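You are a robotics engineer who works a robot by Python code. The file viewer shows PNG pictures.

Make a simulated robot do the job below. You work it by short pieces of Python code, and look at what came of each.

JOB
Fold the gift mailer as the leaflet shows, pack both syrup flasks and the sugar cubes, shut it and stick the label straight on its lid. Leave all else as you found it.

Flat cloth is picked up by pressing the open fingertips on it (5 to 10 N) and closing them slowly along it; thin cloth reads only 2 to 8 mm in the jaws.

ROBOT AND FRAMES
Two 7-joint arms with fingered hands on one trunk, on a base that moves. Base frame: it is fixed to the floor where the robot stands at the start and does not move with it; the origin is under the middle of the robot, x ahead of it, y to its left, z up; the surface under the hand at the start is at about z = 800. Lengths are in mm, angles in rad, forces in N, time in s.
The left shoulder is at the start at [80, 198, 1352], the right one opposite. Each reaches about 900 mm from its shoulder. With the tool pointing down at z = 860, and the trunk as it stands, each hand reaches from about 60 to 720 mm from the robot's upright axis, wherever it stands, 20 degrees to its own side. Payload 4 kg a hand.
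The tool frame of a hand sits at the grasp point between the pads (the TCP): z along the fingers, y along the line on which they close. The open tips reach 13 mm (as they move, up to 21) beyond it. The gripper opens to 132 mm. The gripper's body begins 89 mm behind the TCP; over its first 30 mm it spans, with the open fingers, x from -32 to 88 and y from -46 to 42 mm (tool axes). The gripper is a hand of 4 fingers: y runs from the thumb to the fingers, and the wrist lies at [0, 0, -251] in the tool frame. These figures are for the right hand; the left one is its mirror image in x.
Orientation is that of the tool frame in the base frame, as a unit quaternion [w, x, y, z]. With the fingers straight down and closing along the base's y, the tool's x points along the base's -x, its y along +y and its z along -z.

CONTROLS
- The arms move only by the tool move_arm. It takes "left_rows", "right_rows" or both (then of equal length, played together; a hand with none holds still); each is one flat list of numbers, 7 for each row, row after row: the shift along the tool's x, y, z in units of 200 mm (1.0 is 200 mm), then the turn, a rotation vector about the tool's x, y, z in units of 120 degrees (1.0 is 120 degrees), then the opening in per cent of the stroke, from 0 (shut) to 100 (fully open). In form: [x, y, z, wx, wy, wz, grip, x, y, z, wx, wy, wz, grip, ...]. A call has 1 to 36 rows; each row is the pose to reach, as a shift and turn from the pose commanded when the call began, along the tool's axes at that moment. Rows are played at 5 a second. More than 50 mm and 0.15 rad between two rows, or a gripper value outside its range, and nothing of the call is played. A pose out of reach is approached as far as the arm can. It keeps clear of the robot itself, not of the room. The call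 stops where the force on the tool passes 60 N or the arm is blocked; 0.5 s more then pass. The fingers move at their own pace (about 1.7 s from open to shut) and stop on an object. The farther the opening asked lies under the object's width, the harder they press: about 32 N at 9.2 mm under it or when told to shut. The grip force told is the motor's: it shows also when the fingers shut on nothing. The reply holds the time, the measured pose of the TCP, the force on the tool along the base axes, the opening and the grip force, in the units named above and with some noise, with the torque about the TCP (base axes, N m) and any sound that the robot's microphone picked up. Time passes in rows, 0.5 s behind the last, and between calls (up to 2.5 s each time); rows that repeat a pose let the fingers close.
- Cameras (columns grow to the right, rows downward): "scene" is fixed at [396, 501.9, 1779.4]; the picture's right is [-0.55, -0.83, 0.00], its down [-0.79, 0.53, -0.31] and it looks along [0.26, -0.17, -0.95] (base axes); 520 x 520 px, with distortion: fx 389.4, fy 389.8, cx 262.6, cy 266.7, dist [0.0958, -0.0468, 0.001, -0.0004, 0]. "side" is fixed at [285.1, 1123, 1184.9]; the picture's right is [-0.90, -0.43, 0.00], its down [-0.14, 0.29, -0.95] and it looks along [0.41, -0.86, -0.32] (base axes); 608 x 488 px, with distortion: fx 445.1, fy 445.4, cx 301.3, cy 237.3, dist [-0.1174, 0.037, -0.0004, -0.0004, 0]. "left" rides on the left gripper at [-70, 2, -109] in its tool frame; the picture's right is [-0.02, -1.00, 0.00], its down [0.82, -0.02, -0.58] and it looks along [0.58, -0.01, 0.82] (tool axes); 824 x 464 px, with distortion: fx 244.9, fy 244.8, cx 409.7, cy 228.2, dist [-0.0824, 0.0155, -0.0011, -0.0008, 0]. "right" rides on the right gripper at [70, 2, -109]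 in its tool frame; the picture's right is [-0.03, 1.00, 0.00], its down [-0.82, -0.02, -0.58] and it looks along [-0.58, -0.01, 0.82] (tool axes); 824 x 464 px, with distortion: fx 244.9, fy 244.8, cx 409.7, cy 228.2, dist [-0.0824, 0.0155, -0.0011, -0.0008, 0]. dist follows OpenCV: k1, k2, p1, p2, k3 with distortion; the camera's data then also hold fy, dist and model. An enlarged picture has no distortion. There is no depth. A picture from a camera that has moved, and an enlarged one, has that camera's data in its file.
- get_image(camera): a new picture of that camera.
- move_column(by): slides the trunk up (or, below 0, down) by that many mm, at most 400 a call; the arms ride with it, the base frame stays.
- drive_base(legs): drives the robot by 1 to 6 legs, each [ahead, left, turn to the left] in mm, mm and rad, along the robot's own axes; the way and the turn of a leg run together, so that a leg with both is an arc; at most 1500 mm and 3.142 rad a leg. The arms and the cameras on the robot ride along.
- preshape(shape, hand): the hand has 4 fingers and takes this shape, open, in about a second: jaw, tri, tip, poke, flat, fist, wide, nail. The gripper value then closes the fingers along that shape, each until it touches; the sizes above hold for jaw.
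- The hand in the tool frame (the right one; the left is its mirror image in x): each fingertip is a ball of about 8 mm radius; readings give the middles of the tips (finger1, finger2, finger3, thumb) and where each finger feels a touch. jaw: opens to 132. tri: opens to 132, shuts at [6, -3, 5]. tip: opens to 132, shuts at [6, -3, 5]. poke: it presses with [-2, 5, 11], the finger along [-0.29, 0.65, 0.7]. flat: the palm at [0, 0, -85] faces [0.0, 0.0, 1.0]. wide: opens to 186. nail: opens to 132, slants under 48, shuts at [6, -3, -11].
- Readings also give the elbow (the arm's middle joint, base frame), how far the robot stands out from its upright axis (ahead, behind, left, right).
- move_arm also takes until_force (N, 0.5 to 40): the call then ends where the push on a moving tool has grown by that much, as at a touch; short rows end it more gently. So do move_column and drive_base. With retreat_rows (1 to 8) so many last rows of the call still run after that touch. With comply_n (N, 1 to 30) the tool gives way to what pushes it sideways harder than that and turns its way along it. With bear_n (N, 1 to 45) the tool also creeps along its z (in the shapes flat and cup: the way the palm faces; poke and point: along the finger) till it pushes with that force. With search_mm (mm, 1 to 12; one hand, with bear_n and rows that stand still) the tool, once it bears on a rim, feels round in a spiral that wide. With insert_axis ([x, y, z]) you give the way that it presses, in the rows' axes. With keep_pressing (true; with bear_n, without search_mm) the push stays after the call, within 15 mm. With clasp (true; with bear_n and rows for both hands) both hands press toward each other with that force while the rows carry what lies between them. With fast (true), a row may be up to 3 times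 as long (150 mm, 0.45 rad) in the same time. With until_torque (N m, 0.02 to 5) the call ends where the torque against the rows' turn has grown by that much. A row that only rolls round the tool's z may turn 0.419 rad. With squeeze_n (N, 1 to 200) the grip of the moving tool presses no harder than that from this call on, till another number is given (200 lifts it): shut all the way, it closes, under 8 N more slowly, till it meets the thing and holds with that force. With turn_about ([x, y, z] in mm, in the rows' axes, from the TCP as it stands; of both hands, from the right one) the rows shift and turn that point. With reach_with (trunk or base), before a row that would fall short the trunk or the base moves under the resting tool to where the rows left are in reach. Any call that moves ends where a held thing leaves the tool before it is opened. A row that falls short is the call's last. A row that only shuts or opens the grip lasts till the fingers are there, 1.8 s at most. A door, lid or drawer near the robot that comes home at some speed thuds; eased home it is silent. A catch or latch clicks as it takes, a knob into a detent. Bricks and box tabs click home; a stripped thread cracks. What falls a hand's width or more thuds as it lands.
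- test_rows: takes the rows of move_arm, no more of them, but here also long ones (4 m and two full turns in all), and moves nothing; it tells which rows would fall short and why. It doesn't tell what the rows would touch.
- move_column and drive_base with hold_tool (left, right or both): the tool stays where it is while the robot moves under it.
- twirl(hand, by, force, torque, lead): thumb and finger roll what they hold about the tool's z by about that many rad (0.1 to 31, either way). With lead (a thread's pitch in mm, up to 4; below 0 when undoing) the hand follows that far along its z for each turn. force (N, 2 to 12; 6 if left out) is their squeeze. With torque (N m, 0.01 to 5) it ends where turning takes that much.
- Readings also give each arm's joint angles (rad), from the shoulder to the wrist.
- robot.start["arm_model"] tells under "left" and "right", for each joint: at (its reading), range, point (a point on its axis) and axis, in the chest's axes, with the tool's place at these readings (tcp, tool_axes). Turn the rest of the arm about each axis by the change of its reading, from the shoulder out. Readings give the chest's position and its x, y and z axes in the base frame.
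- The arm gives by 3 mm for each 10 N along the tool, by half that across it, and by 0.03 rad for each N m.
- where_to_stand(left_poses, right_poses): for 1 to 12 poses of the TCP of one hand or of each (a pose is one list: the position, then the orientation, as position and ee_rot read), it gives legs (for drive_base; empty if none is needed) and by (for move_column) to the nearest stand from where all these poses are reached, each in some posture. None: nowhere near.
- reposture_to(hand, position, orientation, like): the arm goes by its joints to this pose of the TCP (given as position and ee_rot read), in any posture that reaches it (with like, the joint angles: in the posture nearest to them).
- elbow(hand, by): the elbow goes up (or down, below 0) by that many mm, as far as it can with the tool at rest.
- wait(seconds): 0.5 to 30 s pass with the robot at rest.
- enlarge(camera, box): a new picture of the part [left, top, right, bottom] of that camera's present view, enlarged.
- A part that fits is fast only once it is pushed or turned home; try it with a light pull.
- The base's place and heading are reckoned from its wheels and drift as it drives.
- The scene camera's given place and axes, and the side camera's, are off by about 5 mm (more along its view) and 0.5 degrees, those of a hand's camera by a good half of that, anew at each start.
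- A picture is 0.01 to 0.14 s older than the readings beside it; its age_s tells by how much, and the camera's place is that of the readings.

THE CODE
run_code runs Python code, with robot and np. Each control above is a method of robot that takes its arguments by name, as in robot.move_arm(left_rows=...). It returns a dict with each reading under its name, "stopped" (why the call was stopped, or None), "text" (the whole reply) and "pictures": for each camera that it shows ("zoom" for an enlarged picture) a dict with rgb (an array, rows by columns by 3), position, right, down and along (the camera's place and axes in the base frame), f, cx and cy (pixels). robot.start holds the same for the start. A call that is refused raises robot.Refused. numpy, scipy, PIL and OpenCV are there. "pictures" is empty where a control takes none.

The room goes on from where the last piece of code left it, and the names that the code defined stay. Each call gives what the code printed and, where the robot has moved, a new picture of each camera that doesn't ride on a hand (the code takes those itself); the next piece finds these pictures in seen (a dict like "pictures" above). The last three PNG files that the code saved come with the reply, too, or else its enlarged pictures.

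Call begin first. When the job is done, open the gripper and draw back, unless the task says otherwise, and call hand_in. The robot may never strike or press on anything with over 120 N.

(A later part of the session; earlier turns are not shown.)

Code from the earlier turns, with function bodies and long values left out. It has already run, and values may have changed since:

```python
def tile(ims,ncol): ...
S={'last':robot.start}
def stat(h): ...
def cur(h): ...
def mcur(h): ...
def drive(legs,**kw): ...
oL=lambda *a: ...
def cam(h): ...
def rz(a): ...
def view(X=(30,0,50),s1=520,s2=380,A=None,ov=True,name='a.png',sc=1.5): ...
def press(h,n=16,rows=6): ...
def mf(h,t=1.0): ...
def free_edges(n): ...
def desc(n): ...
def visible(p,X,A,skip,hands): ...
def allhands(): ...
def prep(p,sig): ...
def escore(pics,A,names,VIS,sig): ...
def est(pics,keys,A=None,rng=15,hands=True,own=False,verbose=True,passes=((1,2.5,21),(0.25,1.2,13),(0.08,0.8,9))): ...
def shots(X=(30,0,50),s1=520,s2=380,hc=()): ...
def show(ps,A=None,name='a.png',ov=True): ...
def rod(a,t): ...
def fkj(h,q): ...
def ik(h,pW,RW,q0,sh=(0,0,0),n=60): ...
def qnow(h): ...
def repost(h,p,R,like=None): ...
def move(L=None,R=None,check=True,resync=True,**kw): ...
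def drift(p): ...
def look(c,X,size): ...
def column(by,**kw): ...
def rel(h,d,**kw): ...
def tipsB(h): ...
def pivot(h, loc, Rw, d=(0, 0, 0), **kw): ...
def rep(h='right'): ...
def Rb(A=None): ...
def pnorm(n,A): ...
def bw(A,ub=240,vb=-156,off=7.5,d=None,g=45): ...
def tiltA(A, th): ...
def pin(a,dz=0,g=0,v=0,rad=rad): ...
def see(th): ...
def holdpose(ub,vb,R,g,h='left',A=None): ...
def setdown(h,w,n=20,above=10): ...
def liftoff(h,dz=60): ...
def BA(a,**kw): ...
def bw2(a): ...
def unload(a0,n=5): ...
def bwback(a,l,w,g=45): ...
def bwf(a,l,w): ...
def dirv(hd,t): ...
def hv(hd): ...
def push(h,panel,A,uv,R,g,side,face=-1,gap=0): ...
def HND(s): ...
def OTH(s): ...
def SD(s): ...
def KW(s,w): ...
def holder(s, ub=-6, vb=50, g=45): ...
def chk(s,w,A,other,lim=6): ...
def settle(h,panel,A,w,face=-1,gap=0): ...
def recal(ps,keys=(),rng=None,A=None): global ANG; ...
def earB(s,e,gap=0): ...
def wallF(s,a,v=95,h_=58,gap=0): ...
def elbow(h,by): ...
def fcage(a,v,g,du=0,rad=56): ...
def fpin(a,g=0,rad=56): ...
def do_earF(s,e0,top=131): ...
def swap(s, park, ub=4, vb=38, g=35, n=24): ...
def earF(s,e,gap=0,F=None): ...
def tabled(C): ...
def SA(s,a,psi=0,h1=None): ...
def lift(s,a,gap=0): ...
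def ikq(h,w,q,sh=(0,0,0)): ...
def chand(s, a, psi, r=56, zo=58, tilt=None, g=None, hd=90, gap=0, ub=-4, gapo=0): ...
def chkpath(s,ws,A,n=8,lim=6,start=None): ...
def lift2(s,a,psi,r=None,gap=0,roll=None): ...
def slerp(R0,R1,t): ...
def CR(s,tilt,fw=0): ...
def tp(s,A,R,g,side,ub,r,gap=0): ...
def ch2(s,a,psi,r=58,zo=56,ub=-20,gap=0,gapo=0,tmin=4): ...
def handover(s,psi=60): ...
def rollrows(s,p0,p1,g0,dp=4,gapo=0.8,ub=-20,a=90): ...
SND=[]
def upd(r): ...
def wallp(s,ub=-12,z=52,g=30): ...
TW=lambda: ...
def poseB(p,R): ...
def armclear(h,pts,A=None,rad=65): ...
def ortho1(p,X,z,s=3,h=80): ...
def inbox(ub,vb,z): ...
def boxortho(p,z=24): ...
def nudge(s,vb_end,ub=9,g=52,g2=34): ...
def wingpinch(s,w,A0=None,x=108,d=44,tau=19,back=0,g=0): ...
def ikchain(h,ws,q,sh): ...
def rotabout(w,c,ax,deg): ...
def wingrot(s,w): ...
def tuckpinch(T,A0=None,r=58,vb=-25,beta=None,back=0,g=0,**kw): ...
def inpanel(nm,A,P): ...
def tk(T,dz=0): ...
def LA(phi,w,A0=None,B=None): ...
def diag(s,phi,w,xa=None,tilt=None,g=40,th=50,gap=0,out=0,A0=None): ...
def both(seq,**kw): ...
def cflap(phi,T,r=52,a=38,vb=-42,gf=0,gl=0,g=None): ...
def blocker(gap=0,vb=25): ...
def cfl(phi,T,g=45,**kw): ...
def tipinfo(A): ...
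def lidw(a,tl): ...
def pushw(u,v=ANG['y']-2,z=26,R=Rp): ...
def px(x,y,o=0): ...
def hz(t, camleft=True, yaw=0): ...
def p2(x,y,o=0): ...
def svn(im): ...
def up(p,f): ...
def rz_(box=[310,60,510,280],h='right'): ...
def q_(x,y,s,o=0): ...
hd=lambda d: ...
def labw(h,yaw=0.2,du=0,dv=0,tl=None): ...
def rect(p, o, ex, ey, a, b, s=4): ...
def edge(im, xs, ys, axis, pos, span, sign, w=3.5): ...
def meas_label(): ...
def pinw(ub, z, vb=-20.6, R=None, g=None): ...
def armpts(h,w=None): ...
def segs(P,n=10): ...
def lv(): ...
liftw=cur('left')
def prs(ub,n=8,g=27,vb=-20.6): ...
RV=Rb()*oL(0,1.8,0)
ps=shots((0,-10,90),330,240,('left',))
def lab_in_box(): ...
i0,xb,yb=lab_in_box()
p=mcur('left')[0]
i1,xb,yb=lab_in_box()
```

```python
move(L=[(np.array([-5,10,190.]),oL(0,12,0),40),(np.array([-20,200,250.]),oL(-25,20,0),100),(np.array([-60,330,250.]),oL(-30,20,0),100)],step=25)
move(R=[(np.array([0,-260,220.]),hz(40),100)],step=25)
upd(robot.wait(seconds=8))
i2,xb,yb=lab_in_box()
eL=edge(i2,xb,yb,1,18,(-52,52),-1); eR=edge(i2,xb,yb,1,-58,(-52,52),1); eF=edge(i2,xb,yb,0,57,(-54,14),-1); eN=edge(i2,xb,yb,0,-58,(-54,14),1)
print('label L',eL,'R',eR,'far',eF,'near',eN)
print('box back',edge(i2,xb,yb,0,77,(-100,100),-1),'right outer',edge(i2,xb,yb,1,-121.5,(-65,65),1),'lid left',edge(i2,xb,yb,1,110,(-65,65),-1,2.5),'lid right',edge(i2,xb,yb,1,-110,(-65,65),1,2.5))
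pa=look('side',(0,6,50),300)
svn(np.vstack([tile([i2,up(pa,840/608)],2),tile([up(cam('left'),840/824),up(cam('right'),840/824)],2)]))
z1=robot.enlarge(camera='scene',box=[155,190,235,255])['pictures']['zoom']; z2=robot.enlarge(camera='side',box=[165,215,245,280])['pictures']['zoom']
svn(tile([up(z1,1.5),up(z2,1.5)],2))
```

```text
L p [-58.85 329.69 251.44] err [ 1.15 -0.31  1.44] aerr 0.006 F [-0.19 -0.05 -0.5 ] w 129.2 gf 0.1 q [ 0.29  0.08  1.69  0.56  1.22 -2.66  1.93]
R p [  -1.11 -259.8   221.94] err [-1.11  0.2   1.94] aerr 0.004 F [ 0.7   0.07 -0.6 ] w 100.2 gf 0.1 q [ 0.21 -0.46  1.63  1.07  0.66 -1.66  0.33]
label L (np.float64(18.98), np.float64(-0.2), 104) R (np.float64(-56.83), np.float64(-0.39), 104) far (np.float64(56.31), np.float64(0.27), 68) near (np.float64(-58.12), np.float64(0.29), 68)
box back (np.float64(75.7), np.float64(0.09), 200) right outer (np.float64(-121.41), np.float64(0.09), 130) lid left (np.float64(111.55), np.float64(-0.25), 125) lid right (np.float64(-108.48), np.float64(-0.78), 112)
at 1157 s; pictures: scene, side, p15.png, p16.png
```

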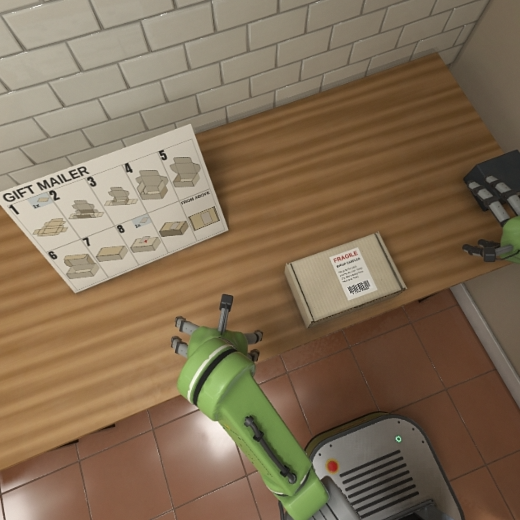

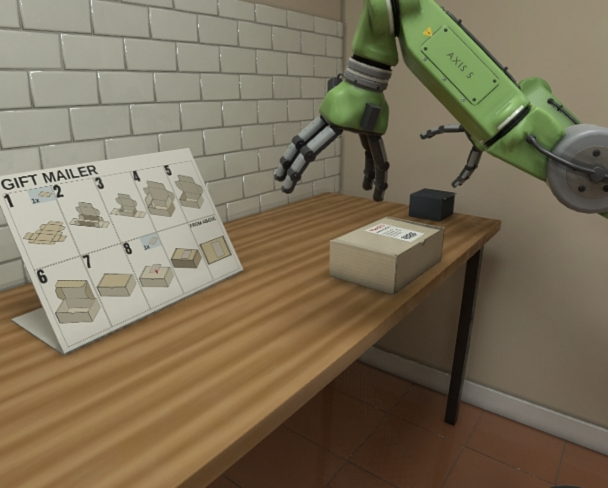

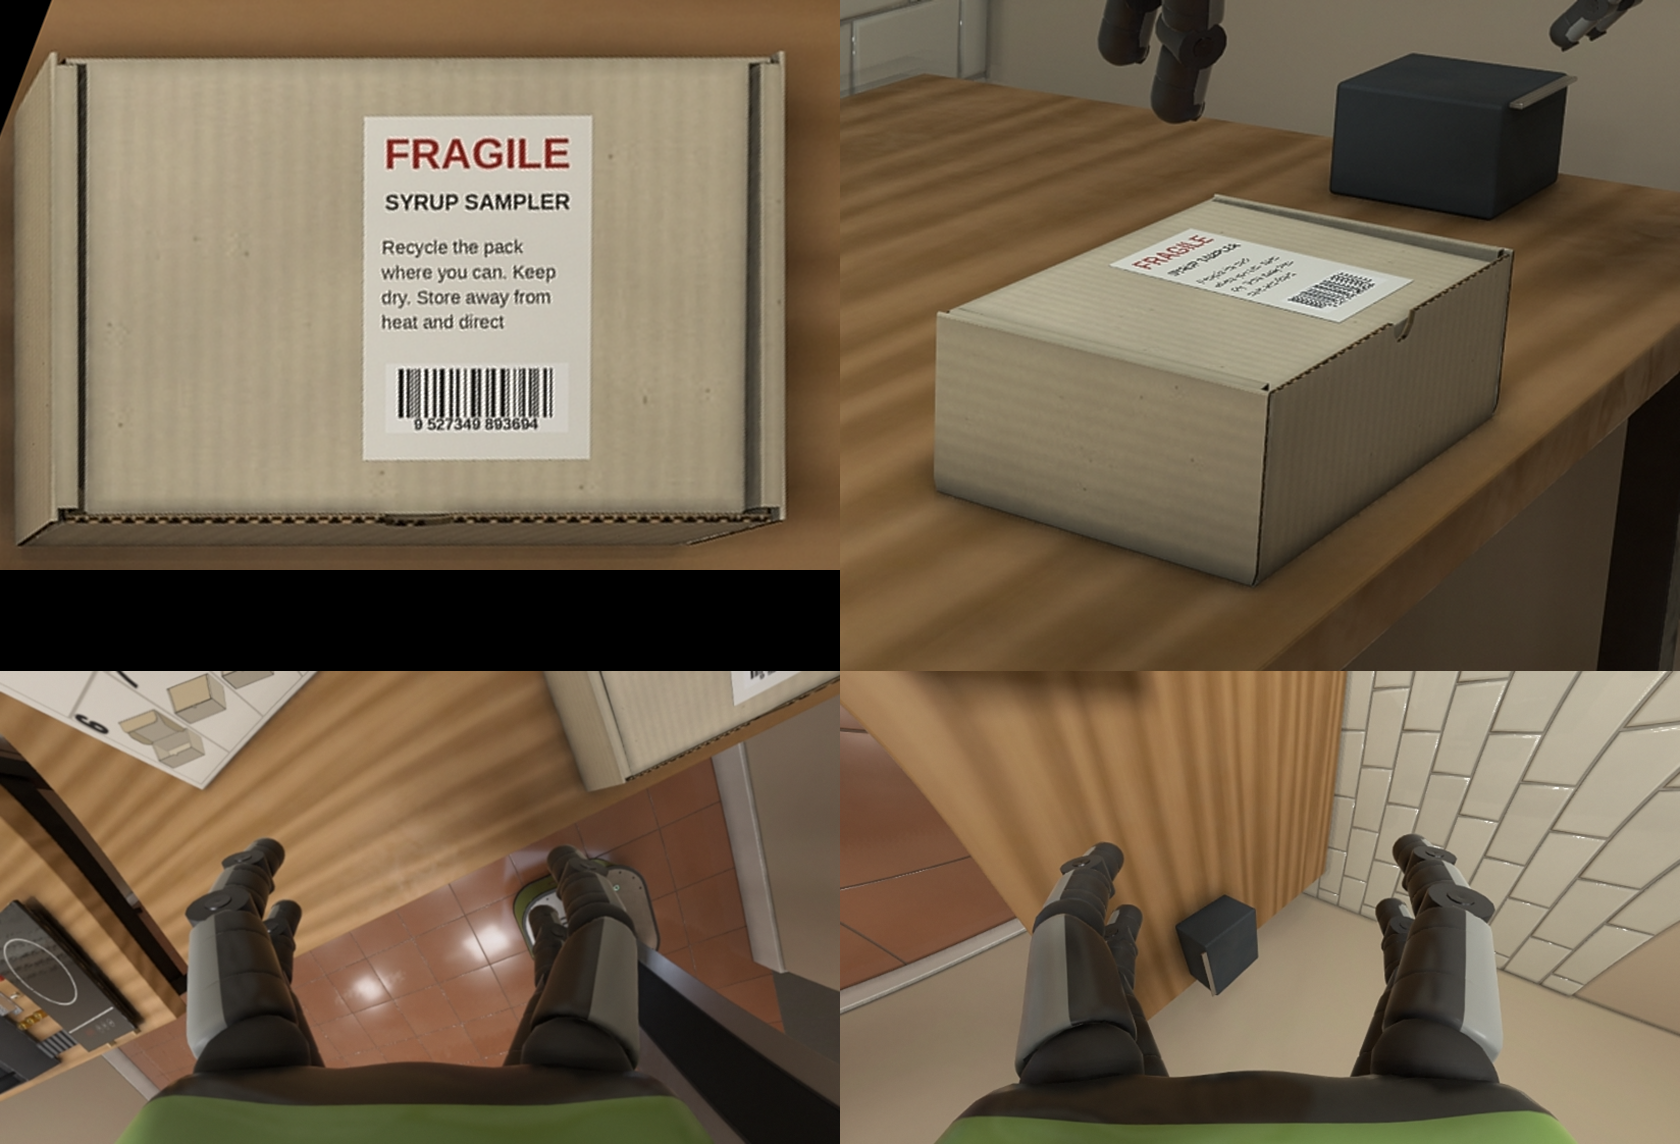

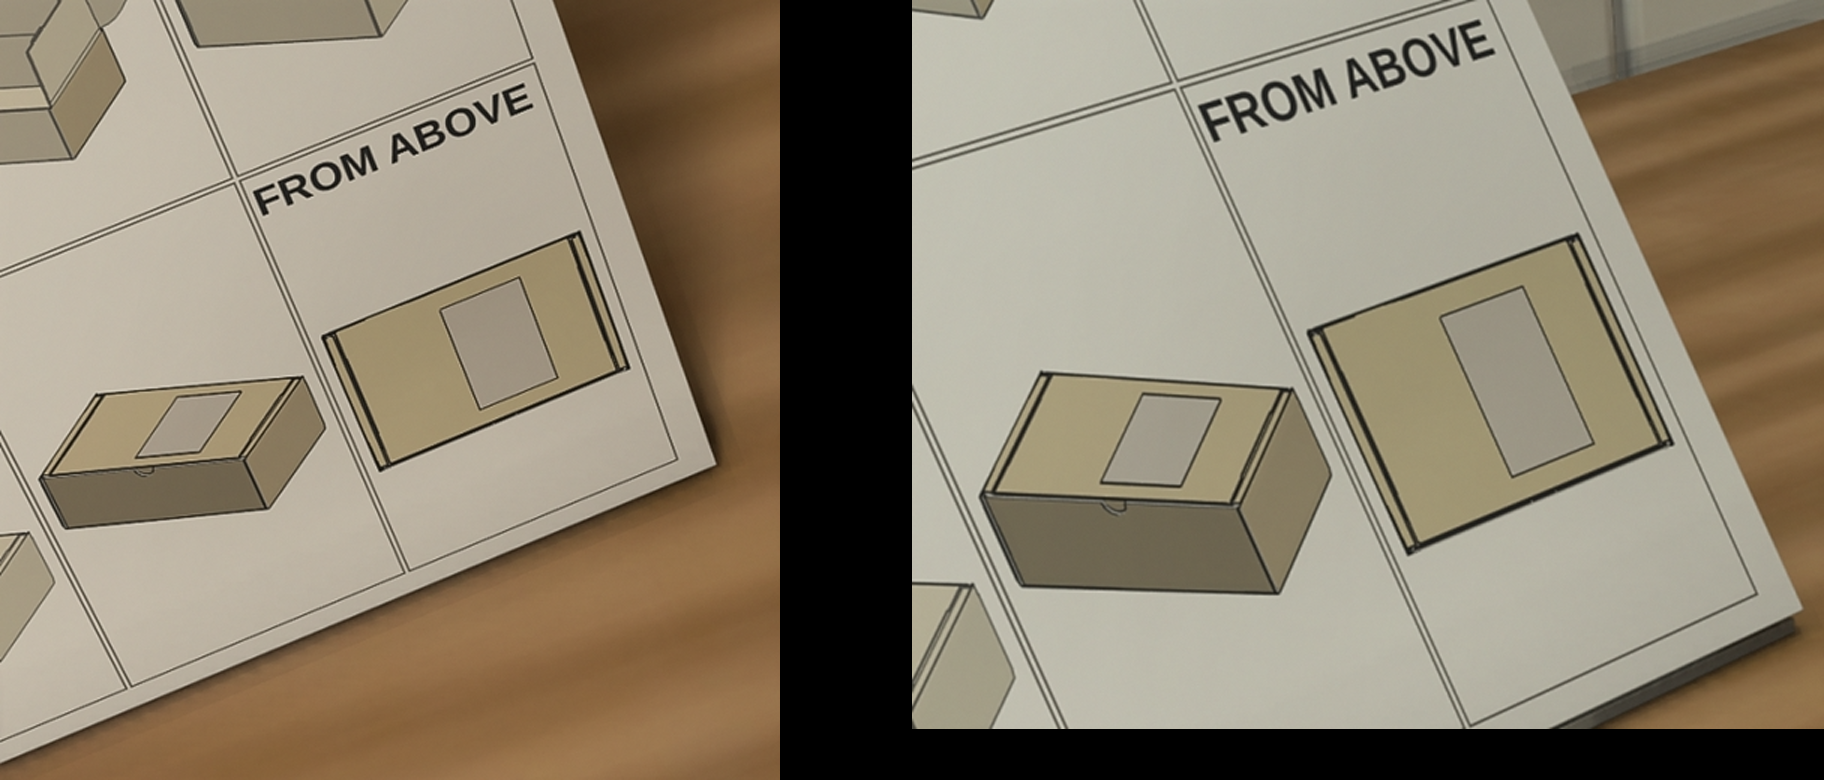

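```python
drive([[-180,0,0]]); upd(robot.wait(seconds=2))
a=robot.start['pictures']; n={c:robot.get_image(camera=c)['pictures'][c] for c in('scene','side')}
svn(tile([up(a['scene'],1.4),up(n['scene'],1.4),up(a['side'],1.3),up(n['side'],1.3)],2))
stat('left');stat('right'); print(SND)
```

```text
base [-797.94    8.53] 0.39901291686024365 None []
L p [-234.88  328.38  250.34] err [ 1.07  0.27 -1.  ] aerr 0.003 F [ 0.46  0.22 -1.  ] w 129.2 gf 0.1 q [ 0.29  0.08  1.69  0.57  1.22 -2.66  1.93]
R p [-175.33 -260.55  220.74] err [ 0.36  1.02 -0.2 ] aerr 0.000 F [0.02 0.32 0.  ] w 131.2 gf 0.1 q [ 0.21 -0.45  1.63  1.07  0.66 -1.66  0.33]
[(617.8, 'heard: click, click'), (697.3, 'heard: click, click')]
at 1161 s; pictures: scene, side, p17.png
```

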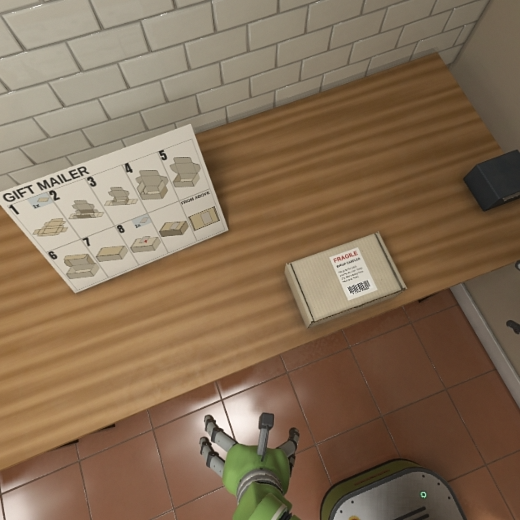

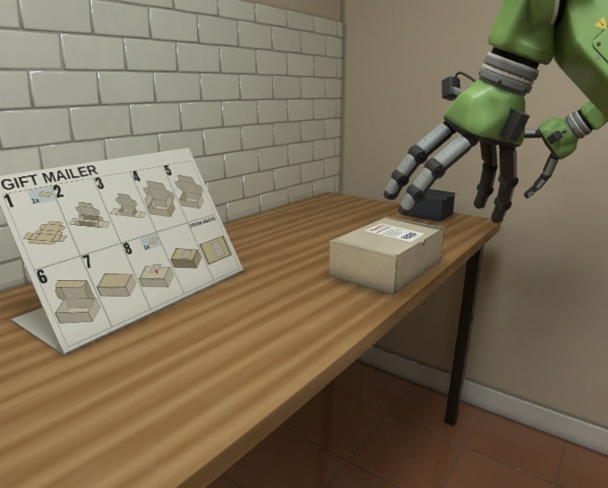

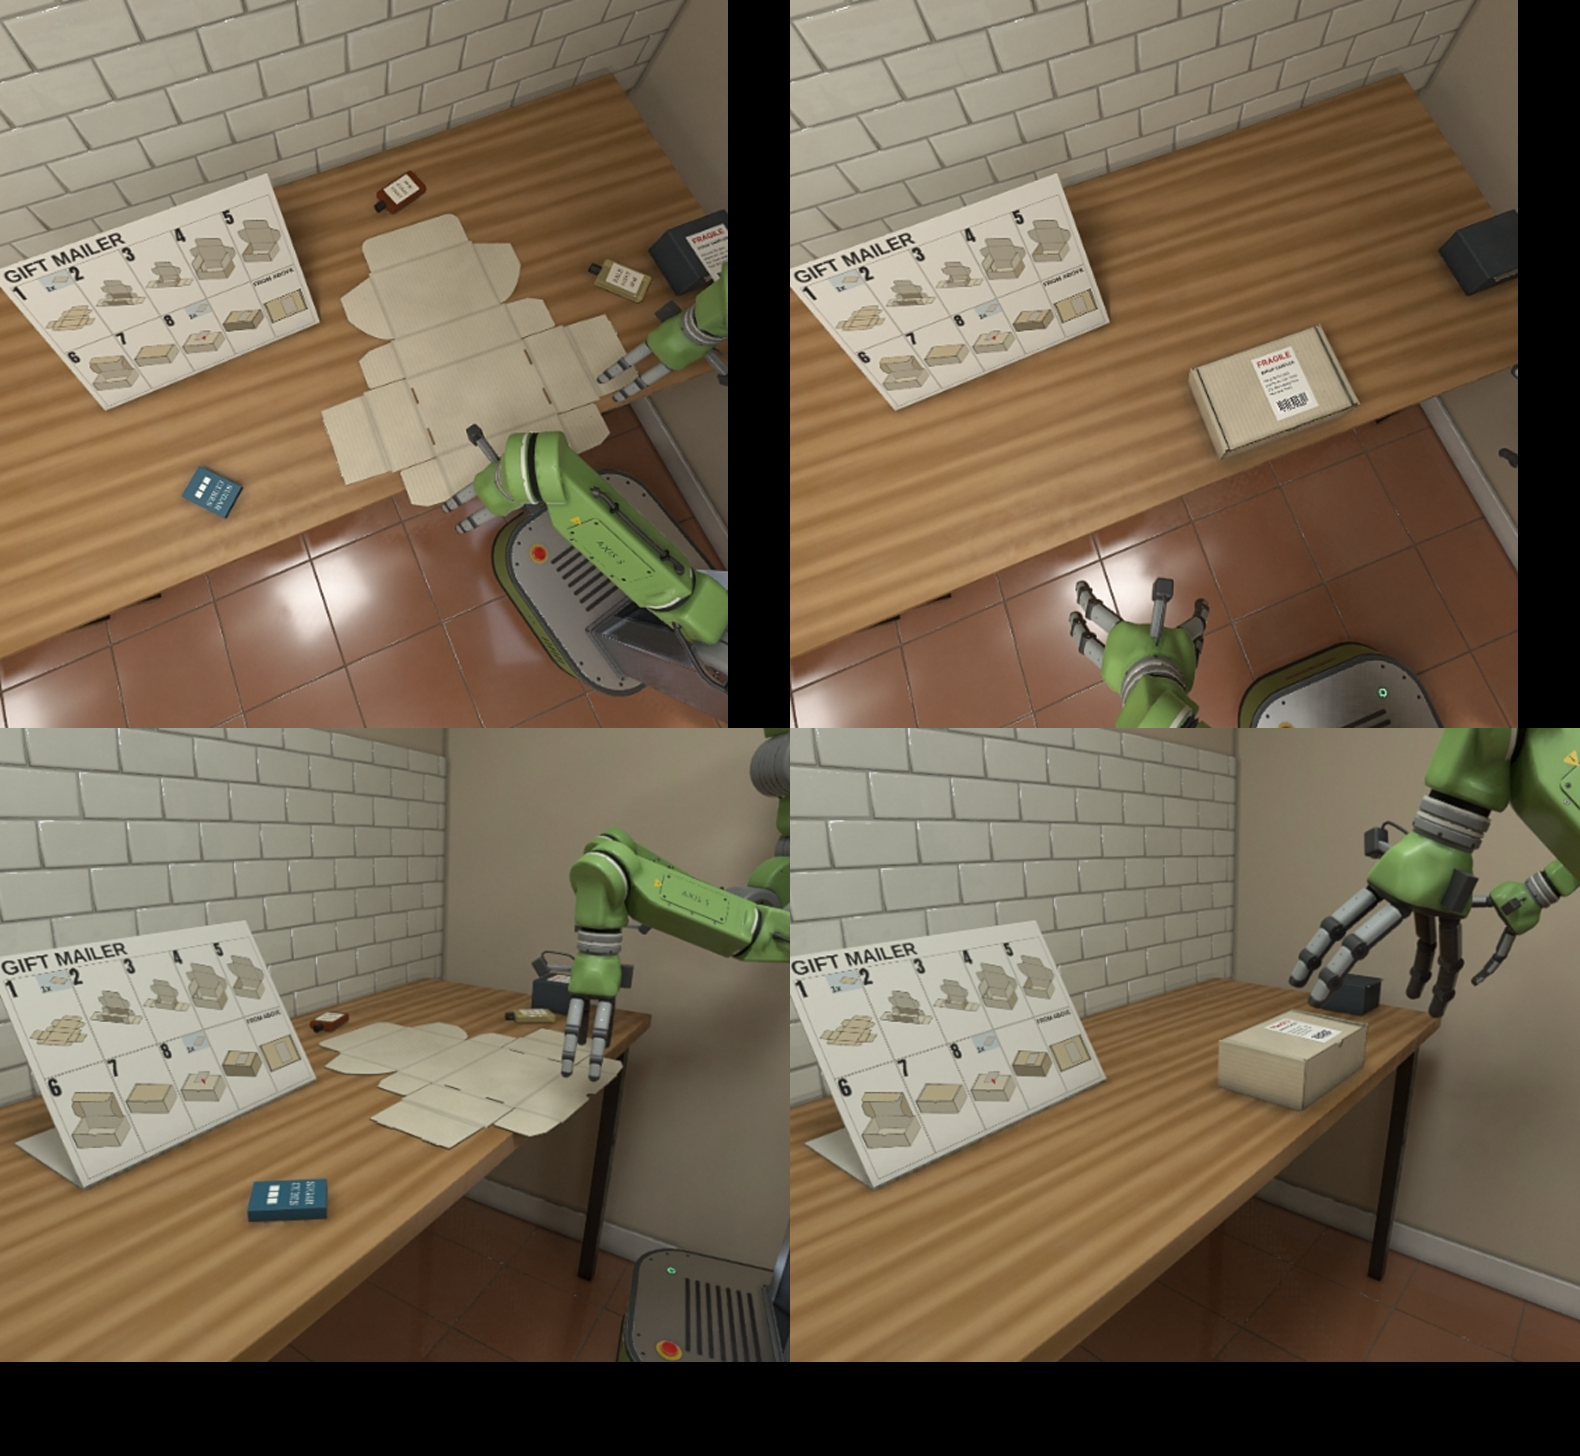

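Request:
hand_in()

```text
Handed in.
```

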